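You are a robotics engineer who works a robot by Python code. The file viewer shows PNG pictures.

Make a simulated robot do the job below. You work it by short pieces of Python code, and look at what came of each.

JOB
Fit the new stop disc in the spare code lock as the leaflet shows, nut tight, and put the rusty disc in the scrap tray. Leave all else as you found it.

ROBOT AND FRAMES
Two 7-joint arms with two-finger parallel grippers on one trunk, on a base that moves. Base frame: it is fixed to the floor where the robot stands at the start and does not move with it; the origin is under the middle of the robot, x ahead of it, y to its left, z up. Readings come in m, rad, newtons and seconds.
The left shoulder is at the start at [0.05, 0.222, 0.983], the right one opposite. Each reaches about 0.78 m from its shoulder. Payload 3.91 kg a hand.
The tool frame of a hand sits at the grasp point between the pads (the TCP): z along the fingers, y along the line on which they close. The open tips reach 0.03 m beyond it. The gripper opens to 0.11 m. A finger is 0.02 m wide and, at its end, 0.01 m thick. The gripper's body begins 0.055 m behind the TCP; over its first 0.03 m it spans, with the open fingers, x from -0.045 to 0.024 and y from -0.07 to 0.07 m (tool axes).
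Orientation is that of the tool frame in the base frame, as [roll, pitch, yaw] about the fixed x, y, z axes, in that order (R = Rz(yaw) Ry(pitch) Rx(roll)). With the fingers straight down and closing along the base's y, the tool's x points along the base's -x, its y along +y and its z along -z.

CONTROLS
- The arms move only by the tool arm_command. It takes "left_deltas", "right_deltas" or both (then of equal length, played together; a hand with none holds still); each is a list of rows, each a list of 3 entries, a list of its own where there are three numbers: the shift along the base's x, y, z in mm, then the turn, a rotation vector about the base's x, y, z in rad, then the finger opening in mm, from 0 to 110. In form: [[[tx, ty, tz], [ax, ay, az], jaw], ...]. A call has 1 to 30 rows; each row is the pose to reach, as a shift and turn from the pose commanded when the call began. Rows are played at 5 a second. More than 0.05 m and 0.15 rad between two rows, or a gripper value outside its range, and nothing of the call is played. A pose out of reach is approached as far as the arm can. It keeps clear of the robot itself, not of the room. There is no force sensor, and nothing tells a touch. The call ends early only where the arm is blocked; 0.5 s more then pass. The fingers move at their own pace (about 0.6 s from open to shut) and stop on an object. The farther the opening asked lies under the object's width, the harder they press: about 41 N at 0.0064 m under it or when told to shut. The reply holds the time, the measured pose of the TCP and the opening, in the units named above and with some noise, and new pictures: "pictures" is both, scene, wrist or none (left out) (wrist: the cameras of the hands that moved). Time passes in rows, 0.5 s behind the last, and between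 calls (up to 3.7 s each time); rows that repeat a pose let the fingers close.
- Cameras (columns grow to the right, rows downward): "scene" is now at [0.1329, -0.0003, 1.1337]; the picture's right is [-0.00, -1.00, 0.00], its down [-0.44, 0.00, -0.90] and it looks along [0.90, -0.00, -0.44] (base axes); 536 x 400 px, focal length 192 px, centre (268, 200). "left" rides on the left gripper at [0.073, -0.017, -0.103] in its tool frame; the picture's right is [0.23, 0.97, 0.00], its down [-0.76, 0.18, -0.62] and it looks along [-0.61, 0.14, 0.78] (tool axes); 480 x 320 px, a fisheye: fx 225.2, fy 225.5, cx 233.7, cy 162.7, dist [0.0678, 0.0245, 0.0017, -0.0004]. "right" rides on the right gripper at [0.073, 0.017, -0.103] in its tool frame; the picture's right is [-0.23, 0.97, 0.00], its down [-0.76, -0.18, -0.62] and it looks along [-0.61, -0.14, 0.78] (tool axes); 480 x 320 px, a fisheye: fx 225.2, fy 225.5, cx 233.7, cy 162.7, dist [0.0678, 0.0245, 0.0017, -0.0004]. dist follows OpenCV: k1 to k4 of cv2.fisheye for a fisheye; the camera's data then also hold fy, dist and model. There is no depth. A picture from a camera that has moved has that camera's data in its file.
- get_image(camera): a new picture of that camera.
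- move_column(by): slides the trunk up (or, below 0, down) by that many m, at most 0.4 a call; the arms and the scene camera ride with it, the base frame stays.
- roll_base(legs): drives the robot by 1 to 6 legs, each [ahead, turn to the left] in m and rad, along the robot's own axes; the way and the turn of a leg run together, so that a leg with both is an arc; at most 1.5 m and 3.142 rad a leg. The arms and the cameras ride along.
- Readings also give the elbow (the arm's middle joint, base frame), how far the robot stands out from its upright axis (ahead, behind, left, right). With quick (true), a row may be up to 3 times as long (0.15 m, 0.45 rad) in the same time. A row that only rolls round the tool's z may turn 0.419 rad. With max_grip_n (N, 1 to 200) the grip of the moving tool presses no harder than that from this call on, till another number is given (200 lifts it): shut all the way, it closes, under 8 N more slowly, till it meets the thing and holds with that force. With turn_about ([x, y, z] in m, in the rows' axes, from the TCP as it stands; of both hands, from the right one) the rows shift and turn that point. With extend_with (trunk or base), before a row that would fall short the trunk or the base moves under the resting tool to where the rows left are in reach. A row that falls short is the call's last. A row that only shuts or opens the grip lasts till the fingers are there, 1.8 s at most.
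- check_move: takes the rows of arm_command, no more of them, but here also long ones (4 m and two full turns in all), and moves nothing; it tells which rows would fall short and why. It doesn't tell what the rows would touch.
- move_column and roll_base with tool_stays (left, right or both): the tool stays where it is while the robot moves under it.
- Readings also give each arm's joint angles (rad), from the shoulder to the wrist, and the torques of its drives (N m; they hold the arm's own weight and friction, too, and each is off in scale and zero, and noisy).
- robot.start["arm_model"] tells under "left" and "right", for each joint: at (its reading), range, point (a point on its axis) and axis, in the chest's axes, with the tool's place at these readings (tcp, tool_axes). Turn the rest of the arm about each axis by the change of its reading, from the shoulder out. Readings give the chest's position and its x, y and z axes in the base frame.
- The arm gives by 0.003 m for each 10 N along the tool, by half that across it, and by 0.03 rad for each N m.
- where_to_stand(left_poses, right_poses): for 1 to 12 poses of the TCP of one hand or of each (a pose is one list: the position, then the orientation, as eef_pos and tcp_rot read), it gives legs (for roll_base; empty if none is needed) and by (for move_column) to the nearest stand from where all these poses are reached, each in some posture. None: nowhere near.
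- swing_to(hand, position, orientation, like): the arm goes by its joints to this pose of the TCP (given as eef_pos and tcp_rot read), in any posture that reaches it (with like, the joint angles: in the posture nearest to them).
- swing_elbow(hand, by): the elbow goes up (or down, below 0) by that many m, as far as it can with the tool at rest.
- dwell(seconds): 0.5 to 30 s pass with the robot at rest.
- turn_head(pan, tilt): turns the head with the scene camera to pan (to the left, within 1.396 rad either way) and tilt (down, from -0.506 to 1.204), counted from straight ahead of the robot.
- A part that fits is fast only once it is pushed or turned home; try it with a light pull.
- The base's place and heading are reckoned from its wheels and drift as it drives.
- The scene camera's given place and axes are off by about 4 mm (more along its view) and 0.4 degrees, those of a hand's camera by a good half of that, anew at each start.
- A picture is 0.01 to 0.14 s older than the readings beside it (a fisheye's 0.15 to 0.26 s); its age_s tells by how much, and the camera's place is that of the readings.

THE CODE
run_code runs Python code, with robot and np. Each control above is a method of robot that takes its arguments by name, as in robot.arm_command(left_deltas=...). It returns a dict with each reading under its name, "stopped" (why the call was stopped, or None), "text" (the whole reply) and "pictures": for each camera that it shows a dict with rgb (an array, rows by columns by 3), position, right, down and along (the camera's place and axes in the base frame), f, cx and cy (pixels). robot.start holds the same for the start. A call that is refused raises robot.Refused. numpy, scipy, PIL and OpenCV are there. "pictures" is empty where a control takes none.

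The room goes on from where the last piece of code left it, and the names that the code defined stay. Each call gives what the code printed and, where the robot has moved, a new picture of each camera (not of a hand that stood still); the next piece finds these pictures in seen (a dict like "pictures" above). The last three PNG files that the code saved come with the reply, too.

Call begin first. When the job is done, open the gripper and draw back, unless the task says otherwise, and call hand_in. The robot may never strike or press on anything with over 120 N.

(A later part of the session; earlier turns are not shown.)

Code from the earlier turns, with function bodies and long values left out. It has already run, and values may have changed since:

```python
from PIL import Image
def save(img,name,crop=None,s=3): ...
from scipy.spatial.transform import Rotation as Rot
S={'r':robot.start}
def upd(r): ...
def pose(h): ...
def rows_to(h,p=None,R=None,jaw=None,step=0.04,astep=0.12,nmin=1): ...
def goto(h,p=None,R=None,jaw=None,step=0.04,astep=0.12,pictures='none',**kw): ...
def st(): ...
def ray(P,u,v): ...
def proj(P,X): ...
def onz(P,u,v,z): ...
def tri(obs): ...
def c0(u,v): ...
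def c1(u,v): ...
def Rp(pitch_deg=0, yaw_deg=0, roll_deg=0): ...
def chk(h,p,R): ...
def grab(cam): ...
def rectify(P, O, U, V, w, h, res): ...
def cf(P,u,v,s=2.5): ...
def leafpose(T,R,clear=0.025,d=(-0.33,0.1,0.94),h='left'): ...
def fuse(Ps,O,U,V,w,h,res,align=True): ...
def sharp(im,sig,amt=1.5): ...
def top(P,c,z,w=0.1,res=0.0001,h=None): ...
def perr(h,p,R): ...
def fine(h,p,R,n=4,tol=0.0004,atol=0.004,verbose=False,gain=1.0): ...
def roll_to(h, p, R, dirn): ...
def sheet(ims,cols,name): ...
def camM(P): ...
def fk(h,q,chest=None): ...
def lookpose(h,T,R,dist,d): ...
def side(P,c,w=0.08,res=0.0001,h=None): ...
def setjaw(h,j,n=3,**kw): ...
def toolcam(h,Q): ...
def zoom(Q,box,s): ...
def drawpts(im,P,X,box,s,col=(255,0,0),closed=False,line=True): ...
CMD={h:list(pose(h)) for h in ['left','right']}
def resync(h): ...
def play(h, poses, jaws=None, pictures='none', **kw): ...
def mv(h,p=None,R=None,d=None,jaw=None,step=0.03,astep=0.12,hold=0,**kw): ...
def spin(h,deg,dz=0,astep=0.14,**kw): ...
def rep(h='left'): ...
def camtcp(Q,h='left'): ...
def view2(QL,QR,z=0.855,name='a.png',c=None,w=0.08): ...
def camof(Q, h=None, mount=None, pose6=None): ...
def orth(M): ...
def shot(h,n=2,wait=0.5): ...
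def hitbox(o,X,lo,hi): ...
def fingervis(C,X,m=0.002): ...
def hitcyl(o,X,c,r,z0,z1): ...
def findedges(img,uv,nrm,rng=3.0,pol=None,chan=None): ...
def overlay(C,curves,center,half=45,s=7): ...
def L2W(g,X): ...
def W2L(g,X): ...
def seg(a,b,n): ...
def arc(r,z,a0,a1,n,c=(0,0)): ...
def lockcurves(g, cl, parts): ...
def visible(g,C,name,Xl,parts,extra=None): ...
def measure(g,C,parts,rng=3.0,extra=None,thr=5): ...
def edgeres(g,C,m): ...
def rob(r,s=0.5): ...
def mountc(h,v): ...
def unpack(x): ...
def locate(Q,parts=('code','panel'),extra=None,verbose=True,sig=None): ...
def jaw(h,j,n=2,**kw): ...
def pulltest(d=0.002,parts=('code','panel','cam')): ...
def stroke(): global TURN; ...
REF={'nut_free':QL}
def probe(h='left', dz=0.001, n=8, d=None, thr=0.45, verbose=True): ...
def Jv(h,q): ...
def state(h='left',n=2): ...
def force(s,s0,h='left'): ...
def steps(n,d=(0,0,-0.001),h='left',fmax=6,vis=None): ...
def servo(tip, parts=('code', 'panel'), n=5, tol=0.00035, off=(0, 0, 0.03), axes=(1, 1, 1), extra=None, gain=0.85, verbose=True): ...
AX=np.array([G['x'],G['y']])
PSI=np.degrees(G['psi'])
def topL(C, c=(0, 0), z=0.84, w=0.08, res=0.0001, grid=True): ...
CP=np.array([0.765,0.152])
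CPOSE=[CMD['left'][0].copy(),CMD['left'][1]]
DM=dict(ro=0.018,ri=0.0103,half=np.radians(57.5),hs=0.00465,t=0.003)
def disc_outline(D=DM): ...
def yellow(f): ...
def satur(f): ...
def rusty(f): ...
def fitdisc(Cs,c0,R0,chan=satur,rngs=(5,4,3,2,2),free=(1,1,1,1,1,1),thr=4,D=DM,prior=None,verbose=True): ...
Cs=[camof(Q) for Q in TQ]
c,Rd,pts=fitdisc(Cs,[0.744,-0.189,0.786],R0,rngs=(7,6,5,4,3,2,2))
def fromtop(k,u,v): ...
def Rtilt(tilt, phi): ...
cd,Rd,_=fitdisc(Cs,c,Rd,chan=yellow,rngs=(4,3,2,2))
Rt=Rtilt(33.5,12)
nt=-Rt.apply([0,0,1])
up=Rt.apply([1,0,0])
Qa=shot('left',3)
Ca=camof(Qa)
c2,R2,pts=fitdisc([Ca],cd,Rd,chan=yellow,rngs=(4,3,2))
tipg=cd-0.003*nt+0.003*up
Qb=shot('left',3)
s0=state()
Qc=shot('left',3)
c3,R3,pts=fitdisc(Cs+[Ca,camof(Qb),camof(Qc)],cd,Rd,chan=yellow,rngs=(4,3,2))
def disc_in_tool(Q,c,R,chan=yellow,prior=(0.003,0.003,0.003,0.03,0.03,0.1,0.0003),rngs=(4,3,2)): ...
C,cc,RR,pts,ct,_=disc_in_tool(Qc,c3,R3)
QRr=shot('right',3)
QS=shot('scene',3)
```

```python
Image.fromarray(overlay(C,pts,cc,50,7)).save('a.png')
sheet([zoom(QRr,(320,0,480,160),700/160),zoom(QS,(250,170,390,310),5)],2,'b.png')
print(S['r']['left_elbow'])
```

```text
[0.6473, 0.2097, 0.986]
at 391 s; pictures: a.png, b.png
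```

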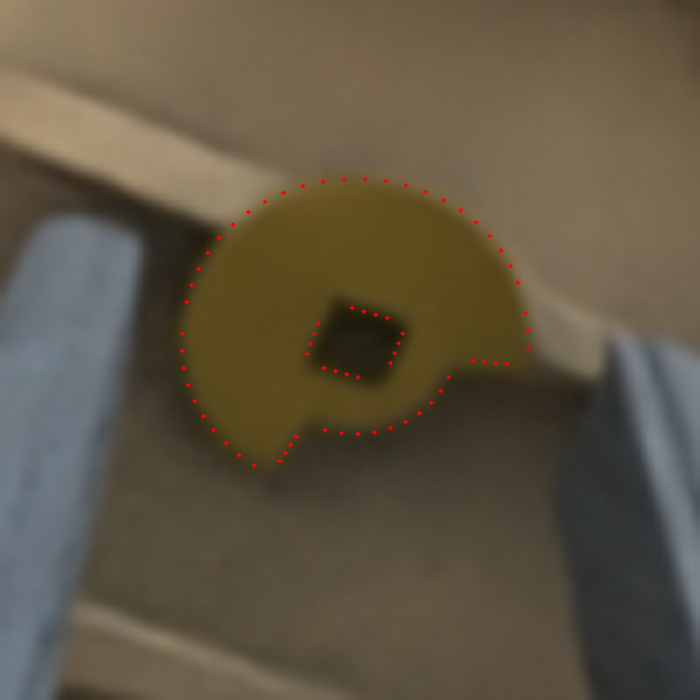

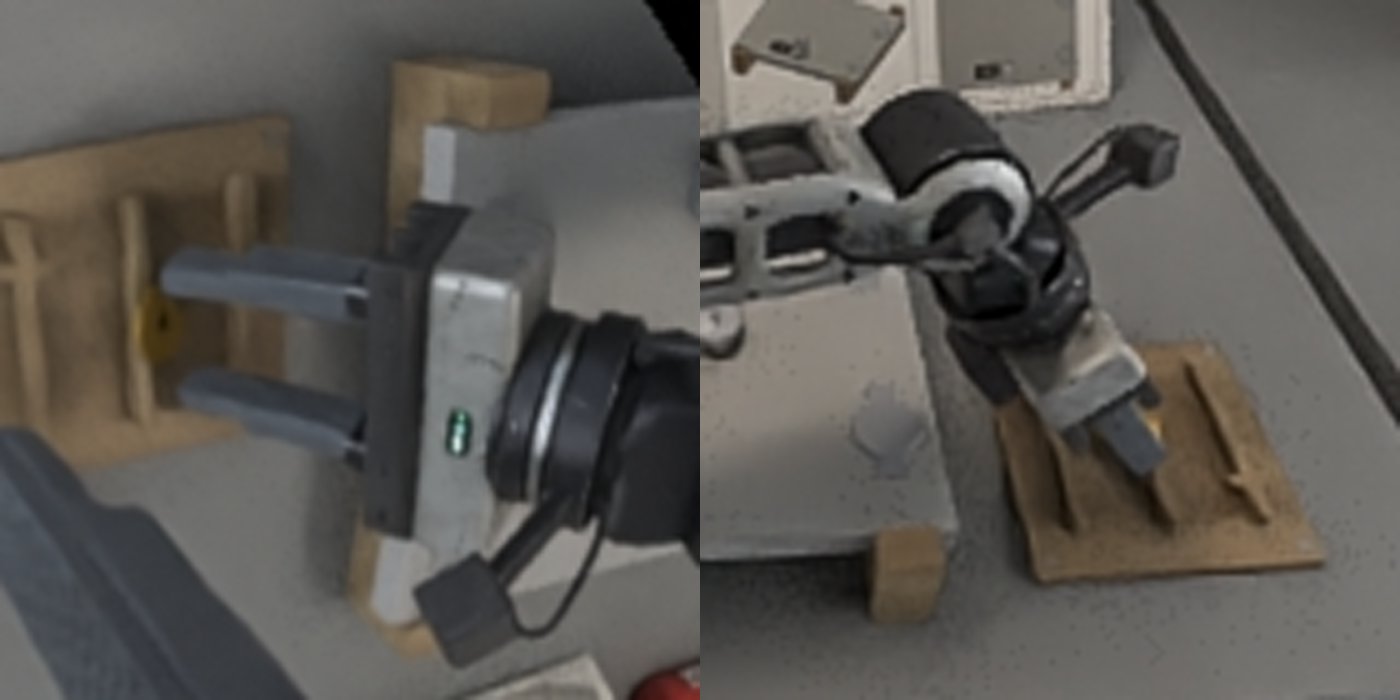

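```python
mv('left',d=-nt*0.006+Rt.apply([-0.0005,0.0004,0]),step=0.003)
o=steps(12,d=-nt*0.0009,fmax=2.0)
Qc=shot('left',3)
C,cc,RR,pts,ct,_=disc_in_tool(Qc,c3,R3)
Image.fromarray(overlay(C,pts,cc,50,7)).save('a.png'); print(tipg,C['tp']+C['tR']@[0,0,0.03])
```

```text
cmd z 0.8075 read [ 1.8 -1.4 -1.6] fk [ 0.3 -0.7 -0.6] F [ 0.7 -0.3 -0.1] 
cmd z 0.8067 read [ 2.1 -1.5 -1.6] fk [ 0.2 -0.4 -2.2] F [0.  1.2 0.5] 
cmd z 0.8060 read [ 1.5 -1.5 -3.8] fk [-0.4 -1.4 -2.6] F [-0.3  1.2  0.9] 
cmd z 0.8052 read [ 0.4 -1.7 -1.7] fk [-0.2 -2.1 -2.8] F [-0.4  1.1  0.7] 
cmd z 0.8045 read [ 0.9 -2.7 -4.6] fk [ 0.1 -3.2 -4. ] F [ 0.1 -0.1  0.3] 
cmd z 0.8037 read [ 1.  -2.5 -4.6] fk [ 0.1 -3.2 -4. ] F [-0.4  0.9  0.6] 
cmd z 0.8030 read [ 0.7 -1.5 -6. ] fk [-0.  -2.6 -6.1] F [0.2 0.6 1.9] 
cmd z 0.8022 read [ 0.8 -1.6 -6. ] fk [-0.2 -3.4 -5.4] F [-0.2  2.5  3.7] 
disc c [ 747.02 -188.35  777.79] normal [-0.054  0.553  0.831] tilt 33.8 notch az 150.4 grow -0.08 rms 0.43
 in tool mm [-1.12  0.67 27.79] normal [-0.009  0.017 -1.   ] notch az 140.9
[ 0.74886866 -0.19307546  0.77840967] [ 0.74804494 -0.19029481  0.77647038]
at 405 s; pictures: scene, left, a.png
```

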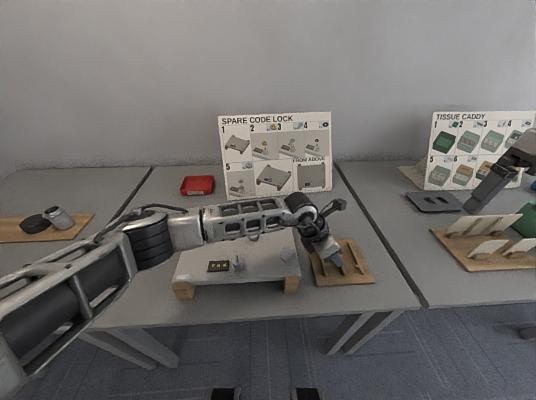

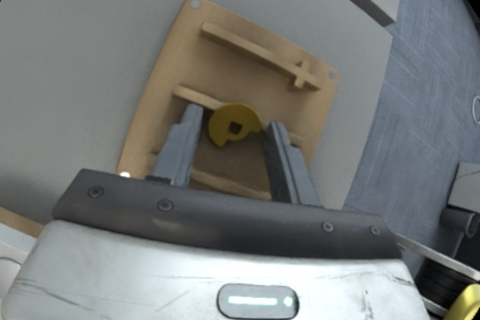

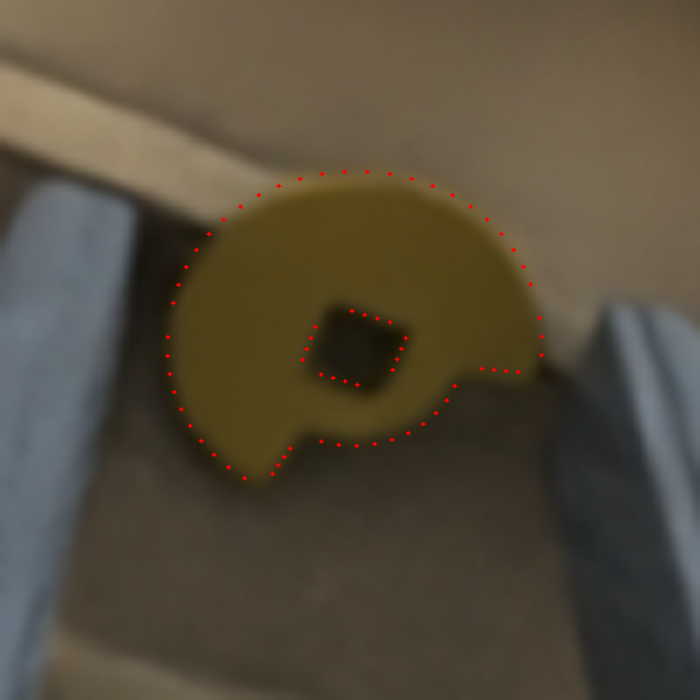

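```python
mv('left',d=nt*0.0008)
jaw('left',0,6,max_grip_n=18); rep()
Qc=shot('left',3)
C,cc,RR,pts,ct,_=disc_in_tool(Qc,c3,R3)
Image.fromarray(overlay(C,pts,cc,50,7)).save('a.png')
```

```text
left cmd [ 0.7473 -0.1765  0.8029] read-cmd mm [1.2 2.2 1. ] rot [2. 2. 1.] gap 0.0349 j7 -0.056 tq [9.81, -1.34, 7.86, 2.55, -0.01, -0.22, -0.09] t 407.7
disc c [ 748.71 -187.79  778.45] normal [-0.056  0.557  0.829] tilt 34.0 notch az 150.8 grow -0.04 rms 0.5
 in tool mm [-2.18 -0.29 27.8 ] normal [-0.015  0.018 -1.   ] notch az 140.6
at 408 s; pictures: scene, left, a.png
```

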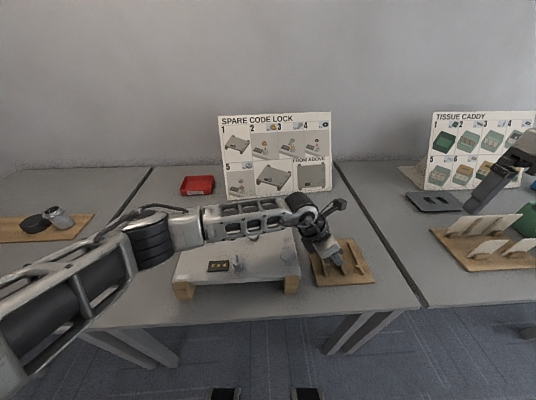

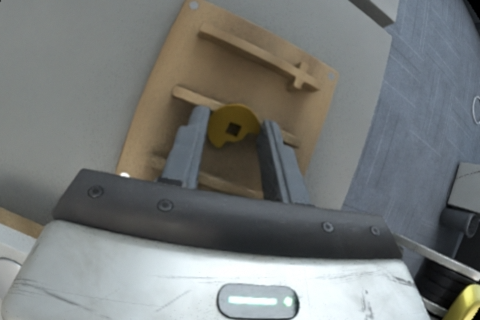

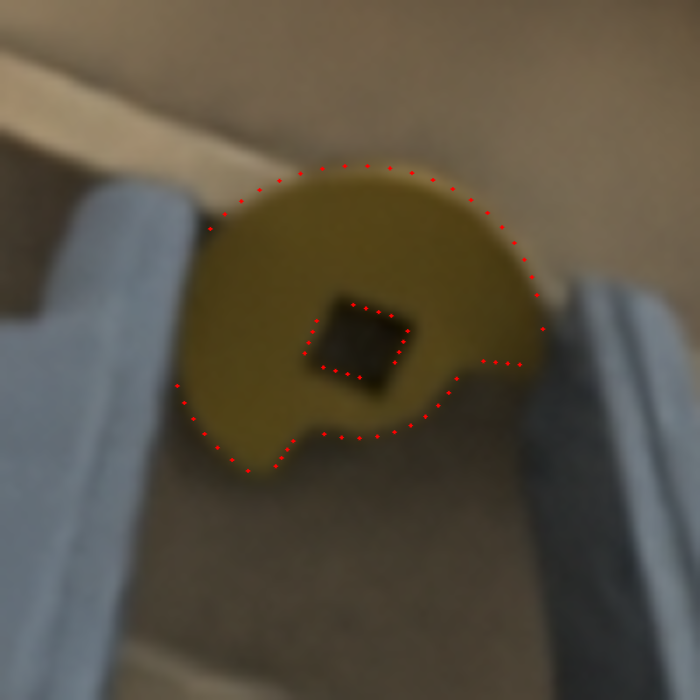

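```python
DT=[ct.copy(),_.copy()]
def held(Q,chan=yellow,prior=(0.003,0.003,0.002,0.08,0.08,0.1,0.0003),rngs=(4,3,2)):
    C=camof(Q); return disc_in_tool(Q,C['tp']+C['tR']@DT[0],C['tR']@DT[1],chan=chan,prior=prior,rngs=rngs)
mv('left',d=nt*0.008,step=0.001); rep()
Qc=shot('left',3); C,cc,RR,pts,ct,Rdt=held(Qc)
im1=overlay(C,pts,cc,50,7)
if Qc['gap']>0.033:
    mv('left',d=nt*0.01+[0,0,0.015],step=0.004); rep()
Qc=shot('left',3); C,cc,RR,pts,ct,Rdt=held(Qc)
sheet([im1,overlay(C,pts,cc,50,7)],2,'a.png')
```

```text
left cmd [ 0.747  -0.1721  0.8095] read-cmd mm [-0.6  0.7 -0.1] rot [4. 3. 3.] gap 0.0349 j7 -0.042 tq [10.71, -2.15, 9.15, 3.58, 0.01, -0.55, -0.05] t 410.0
disc c [ 747.07 -185.34  784.12] normal [-0.059  0.584  0.81 ] tilt 35.9 notch az 151.6 grow 0.03 rms 0.57
 in tool mm [-2.4  -0.32 28.25] normal [-0.048  0.01  -0.999] notch az 140.5
left cmd [ 0.7466 -0.1666  0.8329] read-cmd mm [-0.3  1.  -0.6] rot [4. 2. 3.] gap 0.0349 j7 -0.012 tq [10.0, -1.41, 9.53, 3.72, 0.04, -0.7, -0.13] t 412.1
disc c [ 747.3  -178.51  807.34] normal [-0.06   0.574  0.817] tilt 35.2 notch az 151.9 grow -0.08 rms 0.58
 in tool mm [-2.17 -0.37 28.05] normal [-0.037  0.015 -0.999] notch az 140.1
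at 413 s; pictures: scene, left, a.png
```

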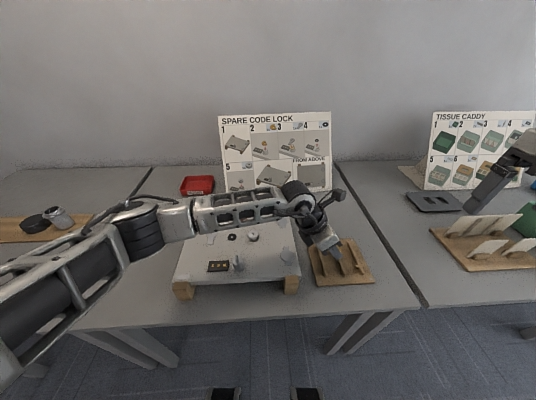

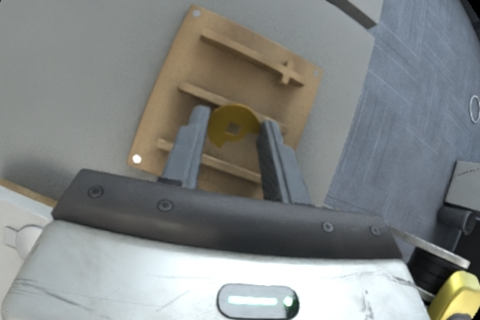

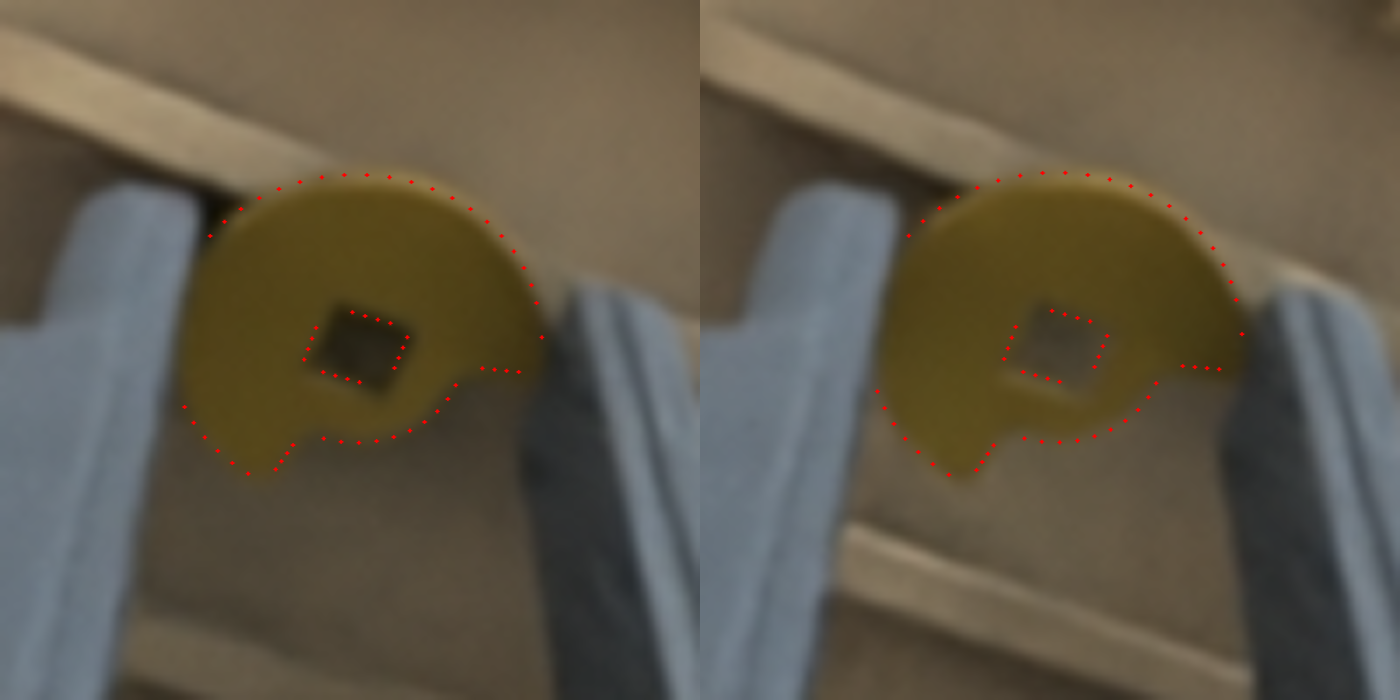

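```python
NP=np.array([0.735,0.005])
mv('left',d=[0,0.005,0.045],step=0.01)
mv('left',[0.742,-0.12,0.90],Rp(0,0,100),step=0.01,astep=0.06); rep()
mv('left',[NP[0],NP[1],0.89],step=0.015); rep()
Qc=shot('left',3); C,cc,RR,pts,ct,Rdt=held(Qc)
mv('left',[NP[0],NP[1],0.847],step=0.01); rep()
o=steps(9,d=(0,0,-0.0008),fmax=2.0)
Qc=shot('left',3); C,cc,RR,pts,ct,Rdt=held(Qc)
Image.fromarray(overlay(C,pts,cc,50,7)).save('a.png')
```

```text
left cmd [ 0.742 -0.12   0.9  ] read-cmd mm [ 2.2  1.5 -0.1] rot [ 3. -0.  1.] gap 0.0349 j7 -0.038 tq [11.05, -0.42, 8.32, 0.28, 0.05, 0.09, -0.09] t 416.3
left cmd [0.735 0.005 0.89 ] read-cmd mm [ 0.3 -0.  -0.2] rot [ 1. -0.  1.] gap 0.0349 j7 -0.01 tq [10.73, -0.6, 9.85, 0.57, 0.07, 0.03, -0.12] t 418.4
disc c [734.51   7.22 859.63] normal [-0.053 -0.043  0.998] tilt 3.9 notch az 136.0 grow -0.29 rms 0.42
 in tool mm [-2.93  0.33 29.26] normal [ 0.032  0.06  -0.998] notch az 144.0
left cmd [0.735 0.005 0.847] read-cmd mm [-0.5  1.7 -0.6] rot [ 1. -0.  1.] gap 0.0349 j7 -0.019 tq [10.09, -0.57, 9.49, 1.43, -0.03, -0.08, -0.07] t 420.4
cmd z 0.8462 read [ 0.6 -1.1 -0.4] fk [ 0.3 -0.5 -0.8] F [-0.2  0.8  0.9] 
cmd z 0.8454 read [ 0.7 -2.  -1. ] fk [ 0.4 -1.1 -0.8] F [-0.2  0.5  0.3] 
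cmd z 0.8446 read [ 1.3 -0.6 -2.7] fk [ 0.4 -1.7 -1.8] F [-0.2  0.6  0.3] 
cmd z 0.8438 read [ 1.2 -0.  -3.6] fk [ 0.1 -0.1 -3.2] F [-0.5  0.2  1. ] 
cmd z 0.8430 read [ 1.2 -1.  -3.3] fk [ 0.3 -0.4 -3.6] F [ 0.1 -0.4  1.6] 
cmd z 0.8422 read [ 1.2 -1.  -3.8] fk [ 0.  -0.  -4.2] F [-0.1  0.2  2.5] 
disc c [733.79   8.52 812.97] normal [-0.072  0.013  0.997] tilt 4.2 notch az 138.2 grow -0.23 rms 0.42
 in tool mm [-2.95  0.24 29.33] normal [-0.027  0.069 -0.997] notch az 141.9
at 430 s; pictures: scene, left, a.png
```

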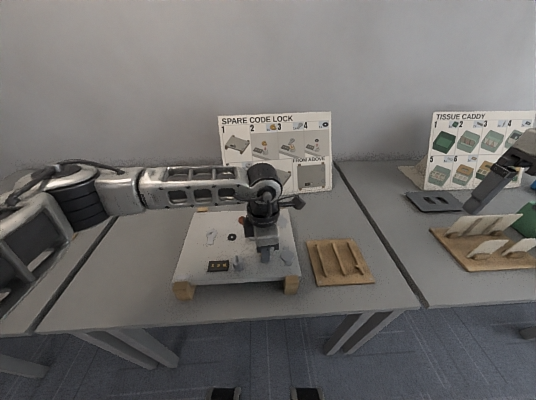

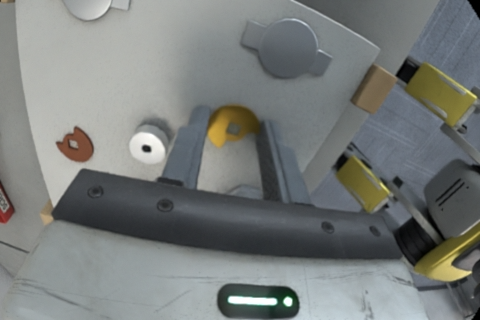

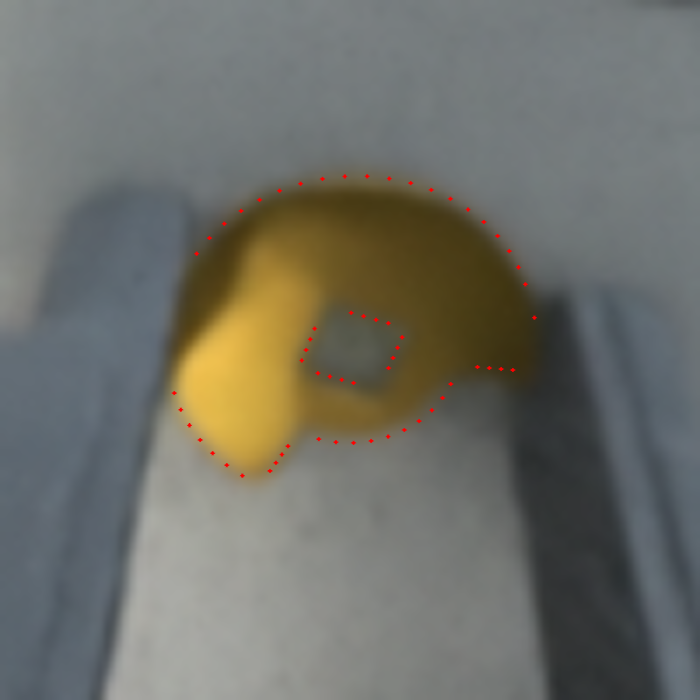

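```python
mv('left',d=[0,0,0.0006])
jaw('left',44,3)
mv('left',d=[0,0,0.012],step=0.004)
Qa=shot('left',3)
spin('left',40)
Qb=shot('left',3)
c0=np.array([0.7335,0.0085,0.8146]); R0=Rot.from_euler('z',139,degrees=True).as_matrix()
flat=(0.004,0.004,1e-5,1e-4,1e-4,0.2,0.0003)
ims=[]
for Q in (Qa,Qb):
    C=locate(Q); cc,RR,pts=fitdisc([C],c0,R0,chan=yellow,prior=flat); ims.append(overlay(C,pts,cc,50,7))
    print(' in tool',(C['tR'].T@(cc-C['tp'])*1000).round(2))
sheet(ims,2,'a.png')
```

```text
tip rel axis mm [ 36.3  -62.6  824.62] zdir [-1.2  0.9] corr [ 0.4  0.5  0.2  0.2 -0.5 -0.1] n 11 rms 0.14 tip-cmd mm [-0.11  1.08 -0.18] rot-cmd [0.9 1.2 0.8]
disc c [734.29   8.4  814.6 ] normal [-0.  0.  1.] tilt 0.0 notch az 136.7 grow -0.36 rms 0.42
 in tool [-2.38  0.18 40.02]
tip rel axis mm [ 36.61 -62.21 824.03] zdir [-3.9 -1.8] corr [-0.   0.7 -0.2  0.3  0.1  0.2] n 6 rms 0.1 tip-cmd mm [ 0.2   1.47 -0.77] rot-cmd [-1.8  3.9  1.5]
disc c [734.66   8.11 814.6 ] normal [-0.  0.  1.] tilt 0.0 notch az 136.5 grow -0.38 rms 0.42
 in tool [-1.46 -0.95 39.43]
at 435 s; pictures: scene, left, a.png
```

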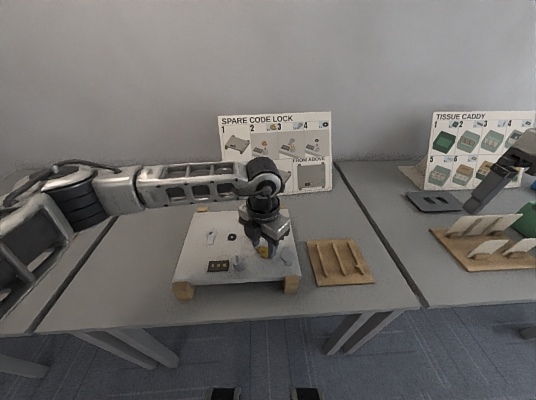

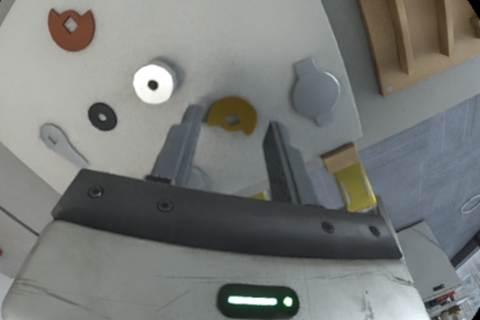

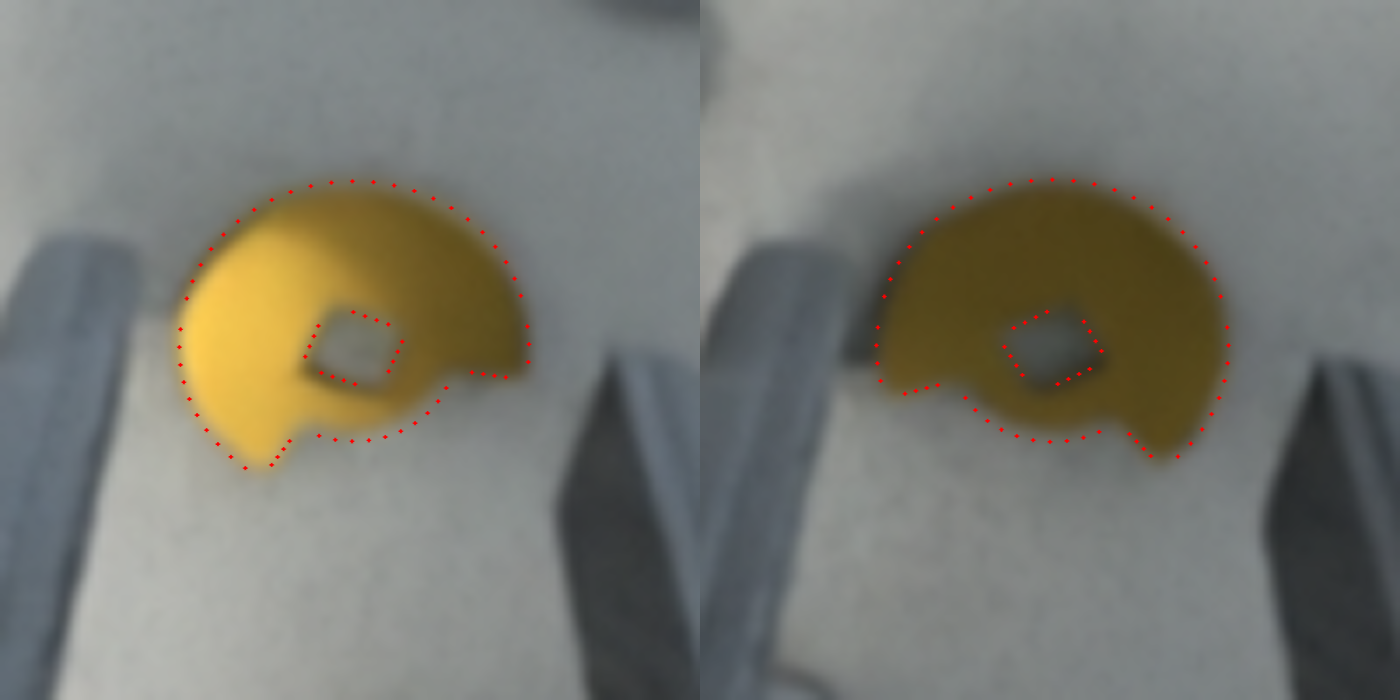

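```python
mv('left',[0.7344,0.0069,0.8455],Rp(0,0,136.6),step=0.004)
o=steps(7,d=(0,0,-0.0008),fmax=1.8)
mv('left',d=[0,0,0.0008])
jaw('left',0,6,max_grip_n=25); rep()
Q=shot('left',3); C=camof(Q)
DT=[np.array([0,0,0.0272]),(Rot.from_euler('z',180,degrees=True)*Rot.from_euler('x',180,degrees=True)).as_matrix()]
tightp=(0.003,0.003,0.0003,0.01,0.01,0.1,0.0003)
C,cc,RR,pts,ct,Rdt=held(Q,prior=tightp); im1=overlay(C,pts,cc,50,7)
mv('left',d=[0,0,0.015],step=0.003)
Q=shot('left',3); C,cc,RR,pts,ct,Rdt=held(Q,prior=tightp); rep()
sheet([im1,overlay(C,pts,cc,50,7)],2,'a.png')
print('rusty ref:')
for k in ('disc_seated','disc_up','rusty_down'): _=held(REF[k],chan=rusty,prior=(0.003,0.003,0.0005,0.01,0.01,0.1,0.0003))
```

```text
cmd z 0.8447 read [ 0.5  0.5 -0.7] fk [ 0.2 -0.2 -0.8] F [0.4 0.5 0.3] 
cmd z 0.8439 read [ 0.5  0.1 -2. ] fk [ 0.2 -0.1 -1.4] F [ 0.7 -0.2  0.6] 
cmd z 0.8431 read [-1.1  0.7 -2.2] fk [ 0.3  1.2 -2.8] F [ 1.1 -0.4 -0.6] 
cmd z 0.8423 read [-0.5  1.2 -1.9] fk [-0.7  1.  -2.9] F [0.1 0.7 2.9] 
left cmd [0.7344 0.0069 0.8431] read-cmd mm [-1.3  1.7 -0.1] rot [1. 5. 4.] gap 0.0342 j7 0.618 tq [10.6, -0.03, 9.77, 1.71, 0.03, -0.04, -0.07] t 445.3
disc c [734.04   7.92 814.68] normal [-0.011  0.007  1.   ] tilt 0.7 notch az 125.9 grow -0.39 rms 0.53
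 in tool mm [ 1.28 -0.11 27.6 ] normal [-0.015  0.004 -1.   ] notch az -169.1
disc c [735.14   6.89 830.21] normal [-0.016  0.008  1.   ] tilt 1.0 notch az 125.0 grow -0.45 rms 0.5
 in tool mm [ 1.27 -0.09 27.73] normal [-0.02   0.006 -1.   ] notch az -168.1
left cmd [0.7344 0.0069 0.8581] read-cmd mm [-0.2  0.6 -0.5] rot [-1.  3.  4.] gap 0.0342 j7 0.62 tq [10.79, 0.09, 9.57, 1.19, -0.08, -0.08, -0.09] t 447.6
rusty ref:
disc c [699.52  68.97 838.14] normal [-0.004  0.008  1.   ] tilt 0.5 notch az -40.6 grow -0.8 rms 0.49
 in tool mm [-0.31  0.24 27.17] normal [ 0.004 -0.    -1.   ] notch az 179.6
disc c [698.41  67.75 865.89] normal [0.003 0.002 1.   ] tilt 0.2 notch az -40.2 grow -0.95 rms 0.43
 in tool mm [-0.32  0.2  27.71] normal [-0.005 -0.    -1.   ] notch az 179.3
disc c [850.7   67.27 814.18] normal [ 0.006 -0.006  1.   ] tilt 0.5 notch az -40.3 grow -0.49 rms 0.47
 in tool mm [-0.31  0.27 27.86] normal [-0.012 -0.001 -1.   ] notch az 179.3
at 448 s; pictures: scene, left, a.png
```

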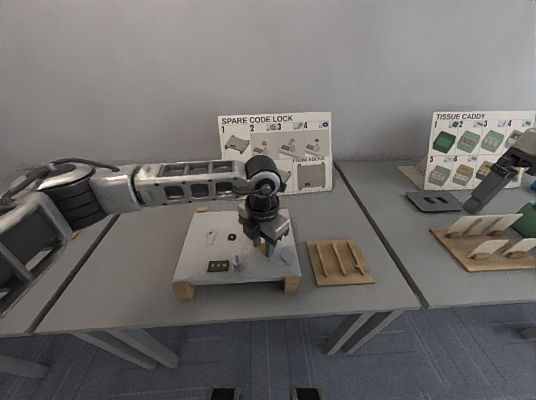

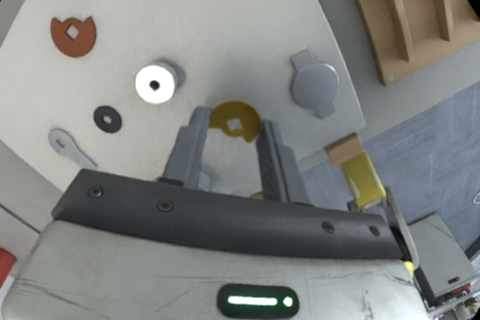

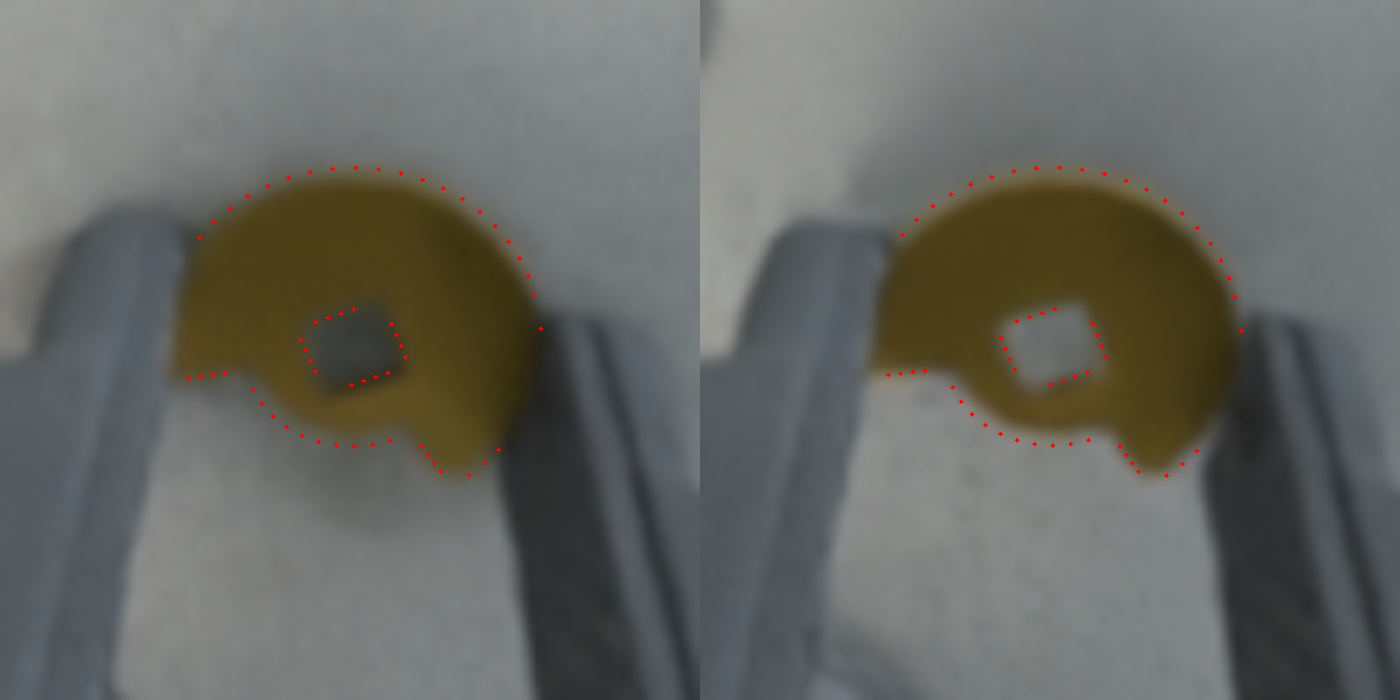

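```python
Qh=Q; DT=[ct.copy(),Rdt.copy()]
def discshape(Q,c,R,chan,D):
    C=camof(Q); P,T,N,nm=disc_outline(D); o=R.T@(C['position']-c); near=((o-P)*N).sum(1)>0; Pz=P.copy(); Pz[:,2]=np.where(near,-D['t'],0)
    Xw=c+Pz@R.T; uv=proj(C,Xw); t=proj(C,Xw+1e-4*T@R.T)-uv; t/=np.linalg.norm(t,axis=1)[:,None]; nr=np.stack([t[:,1],-t[:,0]],1)
    dn=((proj(C,Xw+1e-4*N@R.T)-uv)*nr).sum(1); nr*=np.sign(dn)[:,None]
    off,mag=findedges(C['rgb'],uv,nr,3,pol=-np.ones(len(uv)),chan=chan); ok=(mag>5)&fingervis(C,Xw,0.0008); mmv=off/np.abs(dn)*0.1
    for k in('out','in','rad','hole'):
        print('  ',k,'near',np.round(np.median(mmv[ok&(nm==k)&near]),2) if (ok&(nm==k)&near).any() else None,'far',np.round(np.median(mmv[ok&(nm==k)&~near]),2) if (ok&(nm==k)&~near).any() else None,end=';')
    print()
discshape(Qh,cc,RR,yellow,DM)
DM.update(ro=0.0177,ri=0.0095,hs=0.0048,t=0.0025)
def fitdisc2(*a,**k): return fitdisc(*a,D=DM,**k)
DT[0][2]=0.0275
C,cc,RR,pts,ct,Rdt=held(Qh,prior=tightp); discshape(Qh,cc,RR,yellow,DM)
DT=[ct.copy(),Rdt.copy()]
azt=np.degrees(np.arctan2(Rdt[1,0],Rdt[0,0]))%360
rho=-45+PSI-180+azt; print('rho',rho)
mv('left',d=[0,0,0.045],step=0.01)
mv('left',[0.6983,0.0675,0.90],Rp(0,0,60),step=0.01)
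Rin=Rp(0,0,rho); offw=Rin.apply([ct[0],ct[1],0])
mv('left',np.array([0.6983,0.0675,0.894])-offw,Rin); rep()
Q=shot('left',3); C=locate(Q); cc,RR,pts=fitdisc([C],C['tp']+C['tR']@DT[0],C['tR']@DT[1],chan=yellow,prior=tightp,rngs=(3,2))
print('rel axis',((cc[:2]-AX)*1000).round(2),'in tool',(C['tR'].T@(cc-C['tp'])*1000).round(2))
sheet([overlay(C,pts,cc,50,7),topL(C,(0,0),cc[2],0.07,0.0001)],2,'a.png')
```

```text
out near -0.6 far -0.78;   in near None far -1.31;   rad near None far -0.06;   hole near -0.07 far -0.17;
disc c [735.22   6.86 830.11] normal [-0.026  0.013  1.   ] tilt 1.7 notch az 125.0 grow -0.11 rms 0.29
 in tool mm [ 1.35 -0.12 27.84] normal [-0.031  0.01  -0.999] notch az -168.1
   out near -0.2 far -0.31;   in near None far -0.34;   rad near None far 0.03;   hole near 0.11 far 0.13;
rho -29.29827226460091
left cmd [0.6995 0.0669 0.894 ] read-cmd mm [ 2.   1.9 -0.4] rot [-3. -2.  2.] gap 0.0342 j7 -2.218 tq [9.91, -0.07, 9.12, 0.87, -0.03, -0.07, -0.15] t 454.9
tip rel axis mm [  1.79   0.45 863.28] zdir [ 2.4 -3.5] corr [-0.4  0.6 -0.6 -0.6  0.3  0.6] n 45 rms 0.28 tip-cmd mm [ 0.84  2.19 -0.72] rot-cmd [-3.5 -2.3  4.6]
disc c [699.27  69.69 865.22] normal [ 0.035 -0.004  0.999] tilt 2.0 notch az -40.6 grow -0.09 rms 0.24
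rel axis [0.68 1.01] in tool [ 1.23 -0.04 28.06]
at 455 s; pictures: scene, left, a.png
```

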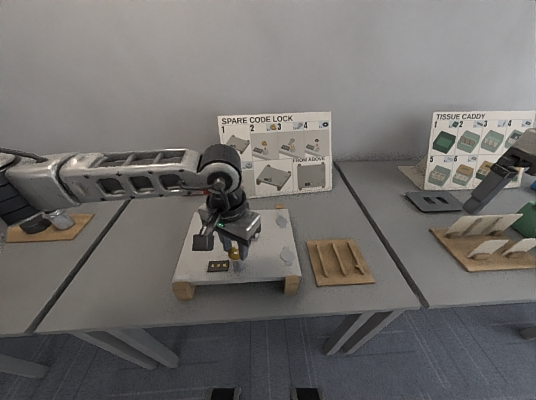

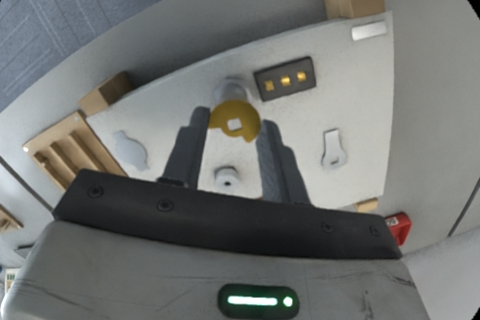

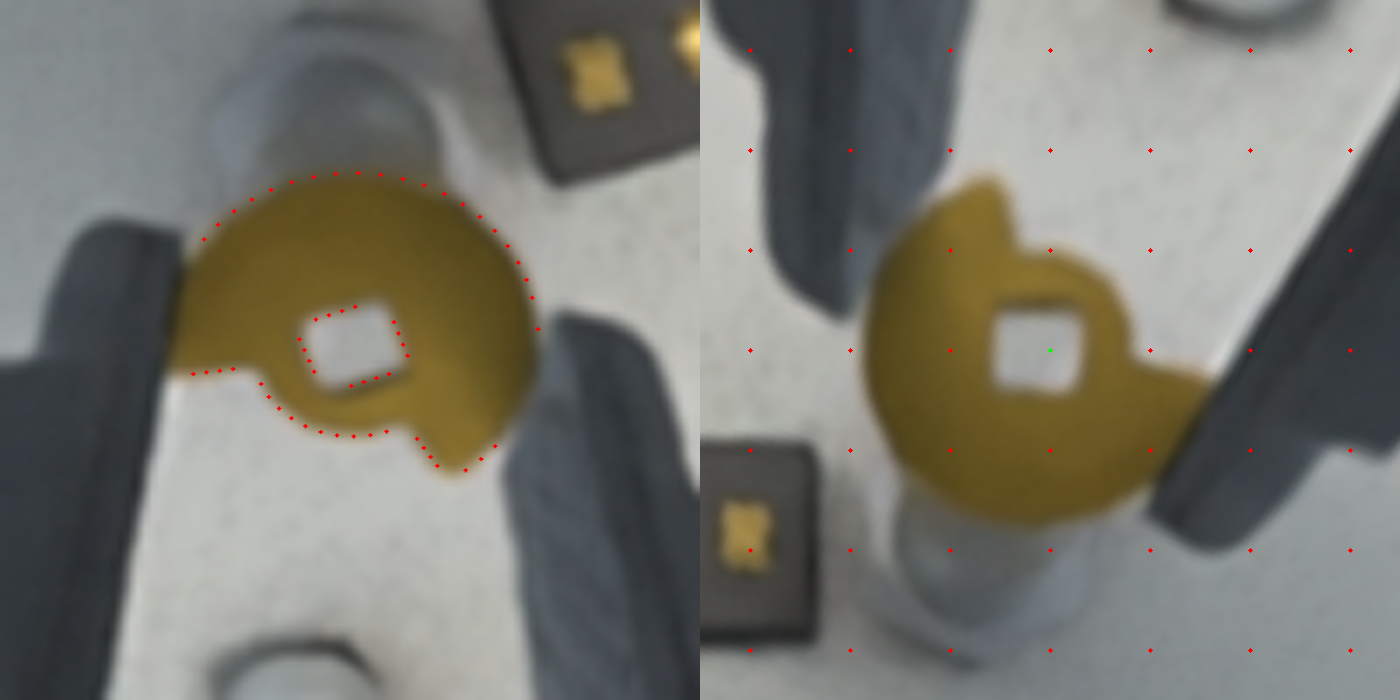

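```python
HO=np.array([1.28,-0.08,27.9])/1000
def holepos(parts=('code','panel'),off=None):
    Q=shot('left',2); C=locate(Q,parts,verbose=False); X=C['tp']+C['tR']@(HO if off is None else off)
    return Q,C,np.array([X[0]-AX[0],X[1]-AX[1],C['tip'][2]])
def descend(zend,dz=0.0015,fmax=2.2,off=None,parts=('code','panel'),gain=0.6,nmax=25,dead=0.0003):
    s0=state(); Q,C,e=holepos(parts,off)
    for i in range(nmax):
        if e[2]<=zend+0.0003: break
        lat=np.where(np.abs(e[:2])>dead,-gain*e[:2],0); lat=np.clip(lat,-0.0008,0.0008)
        mv('left',d=[lat[0],lat[1],-min(dz,max(e[2]-zend,0.0006))]); s=state(); F=force(s,s0)
        Q,C,e=holepos(parts,off)
        print('cmd',(CMD['left'][0]*1000).round(1),'hole',(e*1000).round(2),'F',F.round(1),'gap',Q['gap'])
        if F[2]>fmax or np.linalg.norm(F[:2])>4: print('contact'); break
    return Q,C,e
mv('left',d=[-0.0005,-0.0009,-0.004],step=0.002)
Q,C,e=descend(0.8435)
cc,RR,pts=fitdisc([C],C['tp']+C['tR']@DT[0],C['tR']@DT[1],chan=yellow,prior=tightp,rngs=(3,2))
sheet([overlay(C,pts,cc,50,7),topL(C,(0,0),cc[2],0.05,0.05/700)],2,'a.png')
```

```text
cmd [699.   66.  888.5] hole [ -0.96   0.18 858.14] F [ 0.4 -0.4 -0.2] gap 0.0342
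cmd [699.6  66.  887. ] hole [  0.71  -0.48 857.29] F [ 0.1 -0.6 -0.6] gap 0.0342
cmd [699.2  66.3 885.5] hole [ -0.36  -0.43 856.12] F [ 0.  -0.3  0.1] gap 0.0342
cmd [699.4  66.6 884. ] hole [ -0.07  -0.35 853.53] F [ 0.5 -0.1 -0.8] gap 0.0342
cmd [699.4  66.8 882.5] hole [ -0.1   -0.3  851.74] F [ 0.2  0.2 -0.7] gap 0.0342
cmd [699.4  67.  881. ] hole [ -0.14   0.66 850.  ] F [0.2 0.3 0.1] gap 0.0342
cmd [699.4  66.6 879.5] hole [  0.05   0.09 848.05] F [ 0.4 -0.5 -0.8] gap 0.0342
cmd [699.4  66.6 878. ] hole [  0.1    0.01 846.76] F [ 0.7 -0.7 -1. ] gap 0.0342
cmd [699.4  66.6 876.5] hole [  0.02  -0.06 845.42] F [ 1.1 -0.  -0.9] gap 0.0342
cmd [699.4  66.6 875. ] hole [  0.28   0.04 843.93] F [ 0.9 -0.2 -0.5] gap 0.0342
cmd [699.4  66.6 874.4] hole [  0.25   0.04 843.94] F [ 0.6  0.1 -0.1] gap 0.0342
cmd [699.4  66.6 873.8] hole [  0.25  -0.13 842.72] F [ 0.6 -0.4 -1.1] gap 0.0342
disc c [699.01  68.52 844.76] normal [ 0.031 -0.006  0.999] tilt 1.8 notch az -40.7 grow -0.01 rms 0.26
at 482 s; pictures: scene, left, a.png
```

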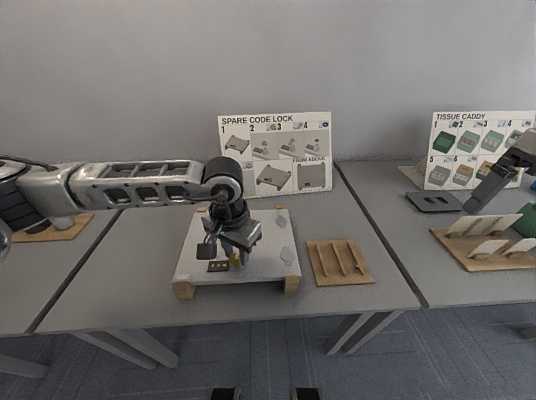

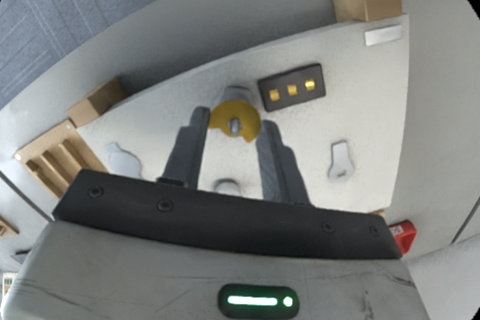

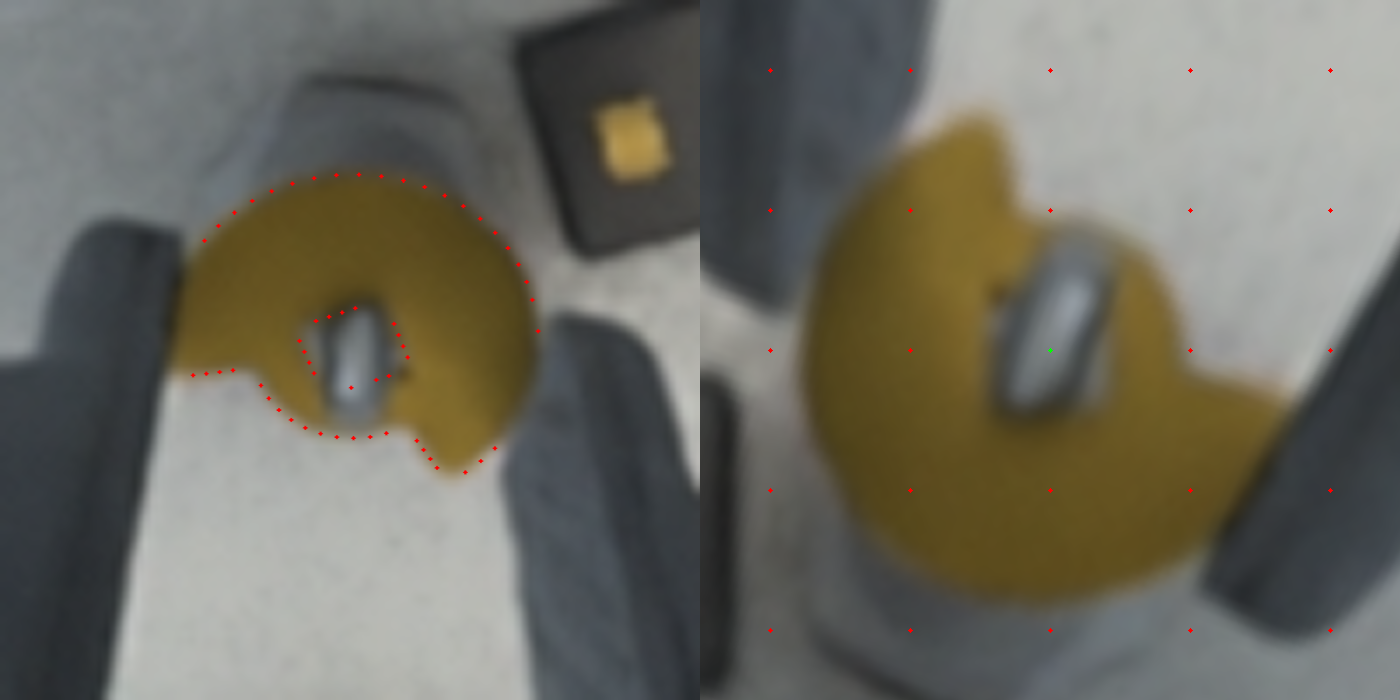

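```python
Q,C,e=descend(0.833,dz=0.001,fmax=2.5,nmax=13,gain=0.5)
cc,RR,pts=fitdisc([C],C['tp']+C['tR']@DT[0],C['tR']@DT[1],chan=yellow,prior=tightp,rngs=(3,2))
sheet([overlay(C,pts,cc,50,7),topL(C,(0,0),cc[2],0.05,0.05/700)],2,'a.png')
```

```text
cmd [699.4  66.6 872.8] hole [  0.17  -0.06 841.74] F [-0.4 -0.1  0.5] gap 0.0342
cmd [699.4  66.6 871.8] hole [  0.36   0.01 840.38] F [ 0.2 -0.7 -0.3] gap 0.0342
cmd [699.2  66.6 870.8] hole [  0.37  -0.   839.43] F [-0.2 -0.3 -0.2] gap 0.0342
cmd [699.   66.6 869.8] hole [  0.22  -0.07 838.7 ] F [-0.4  0.2 -0.2] gap 0.0342
cmd [699.   66.6 868.8] hole [  0.16  -0.18 837.77] F [ 0.1 -0.7 -0.7] gap 0.0342
cmd [699.   66.6 867.8] hole [ -0.35   0.01 836.92] F [ 2.8 -1.3  0.4] gap 0.0342
cmd [699.2  66.6 866.8] hole [ -0.31  -0.05 835.89] F [ 0.2 -0.4  0.8] gap 0.0342
cmd [699.4  66.6 865.8] hole [ -0.17   0.   835.71] F [-0.3  0.1  3.8] gap 0.0342
contact
disc c [698.71  68.59 837.7 ] normal [ 0.034 -0.004  0.999] tilt 2.0 notch az -41.0 grow 0.1 rms 0.33
at 499 s; pictures: scene, left, a.png
```

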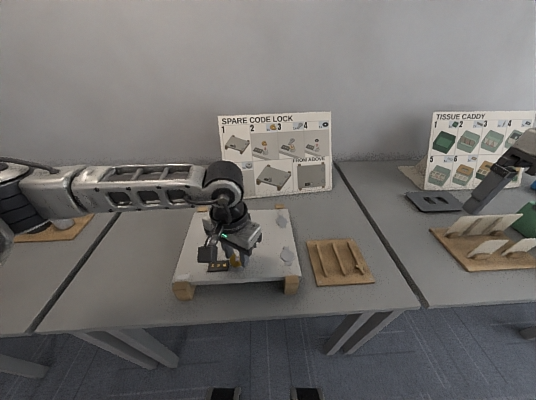

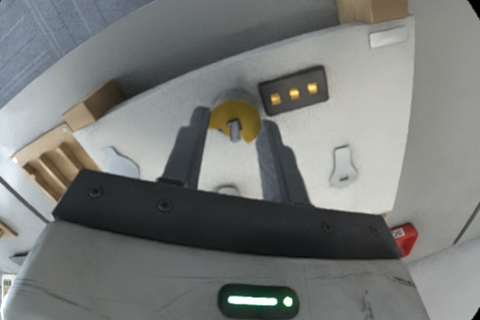

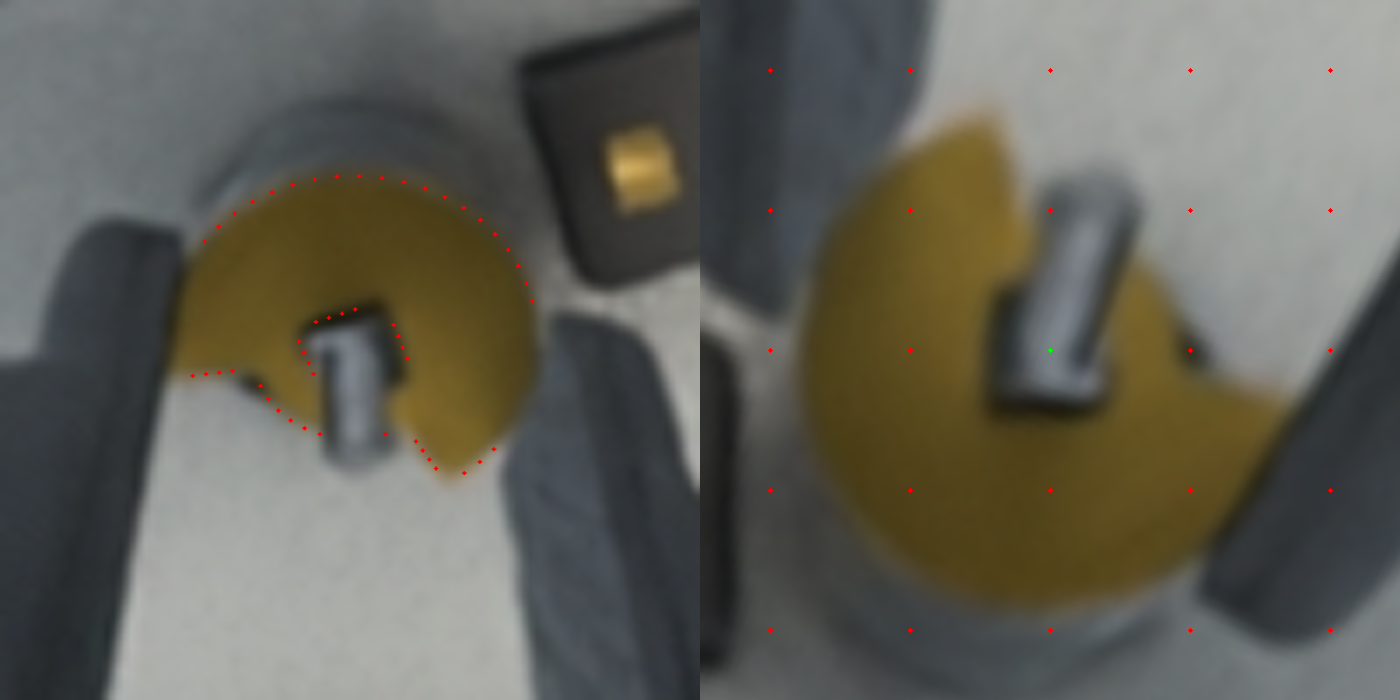

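```python
mv('left',d=[0,0,0.0005])
jaw('left',44,3)
mv('left',d=[0,0,0.035],step=0.005)
Q=shot('left',3); C=locate(Q)
cc,RR,pts=fitdisc([C],[AX[0],AX[1],0.838],Rot.from_euler('z',-41,degrees=True).as_matrix(),chan=yellow,prior=(0.003,0.003,0.001,0.05,0.05,0.1,0.0003),rngs=(3,2))
mv('left',d=[0,0,0.02])
mv('left',[CP[0],CP[1],0.92],Rp(0,0,60),jaw=24); 
mv('left',[CP[0],CP[1],0.90],CPOSE[1]); rep()
resync('right')
mv('right',[0.72,-0.17,1.03],Rp(10,20)); 
mv('right',[0.70,-0.11,0.98],Rp(45,50)); 
mv('right',[0.668,-0.09,0.935],Rp(60,63)); rep('right'); print(S['r']['right_joint angles'])
QR=shot('right',4)
sheet([topL(C,(0,0),0.838,0.06,0.06/700),side(QR,[AX[0],AX[1],0.842],0.06,0.06/700)],2,'a.png')
```

```text
tip rel axis mm [  1.2   -1.55 870.36] zdir [ 3.8 -2.4] corr [ 0.3  0.3 -0.5 -0.9 -0.1  0.1] n 46 rms 0.24 tip-cmd mm [ 0.44  0.54 -0.94] rot-cmd [-2.4 -3.8  5.2]
disc c [699.12  68.69 836.96] normal [0.046 0.009 0.999] tilt 2.7 notch az -41.5 grow 0.1 rms 0.38
left cmd [0.765 0.152 0.9  ] read-cmd mm [-1.3  1.1 -1.2] rot [ 1. -2.  5.] gap 0.0241 j7 1.15 tq [9.68, 0.13, 9.57, 1.39, -0.05, -0.02, -0.16] t 510.3
right cmd [ 0.668 -0.09   0.935] read-cmd mm [0.3 0.7 1. ] rot [-1. -5. -5.] gap 0.11 j7 -2.683 tq [7.33, 0.63, 4.67, 1.43, -0.09, -0.66, -0.07] t 515.4
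[1.518, 1.241, -1.861, 2.464, -2.255, 0.356, -2.683]
at 516 s; pictures: scene, right, left, a.png
```

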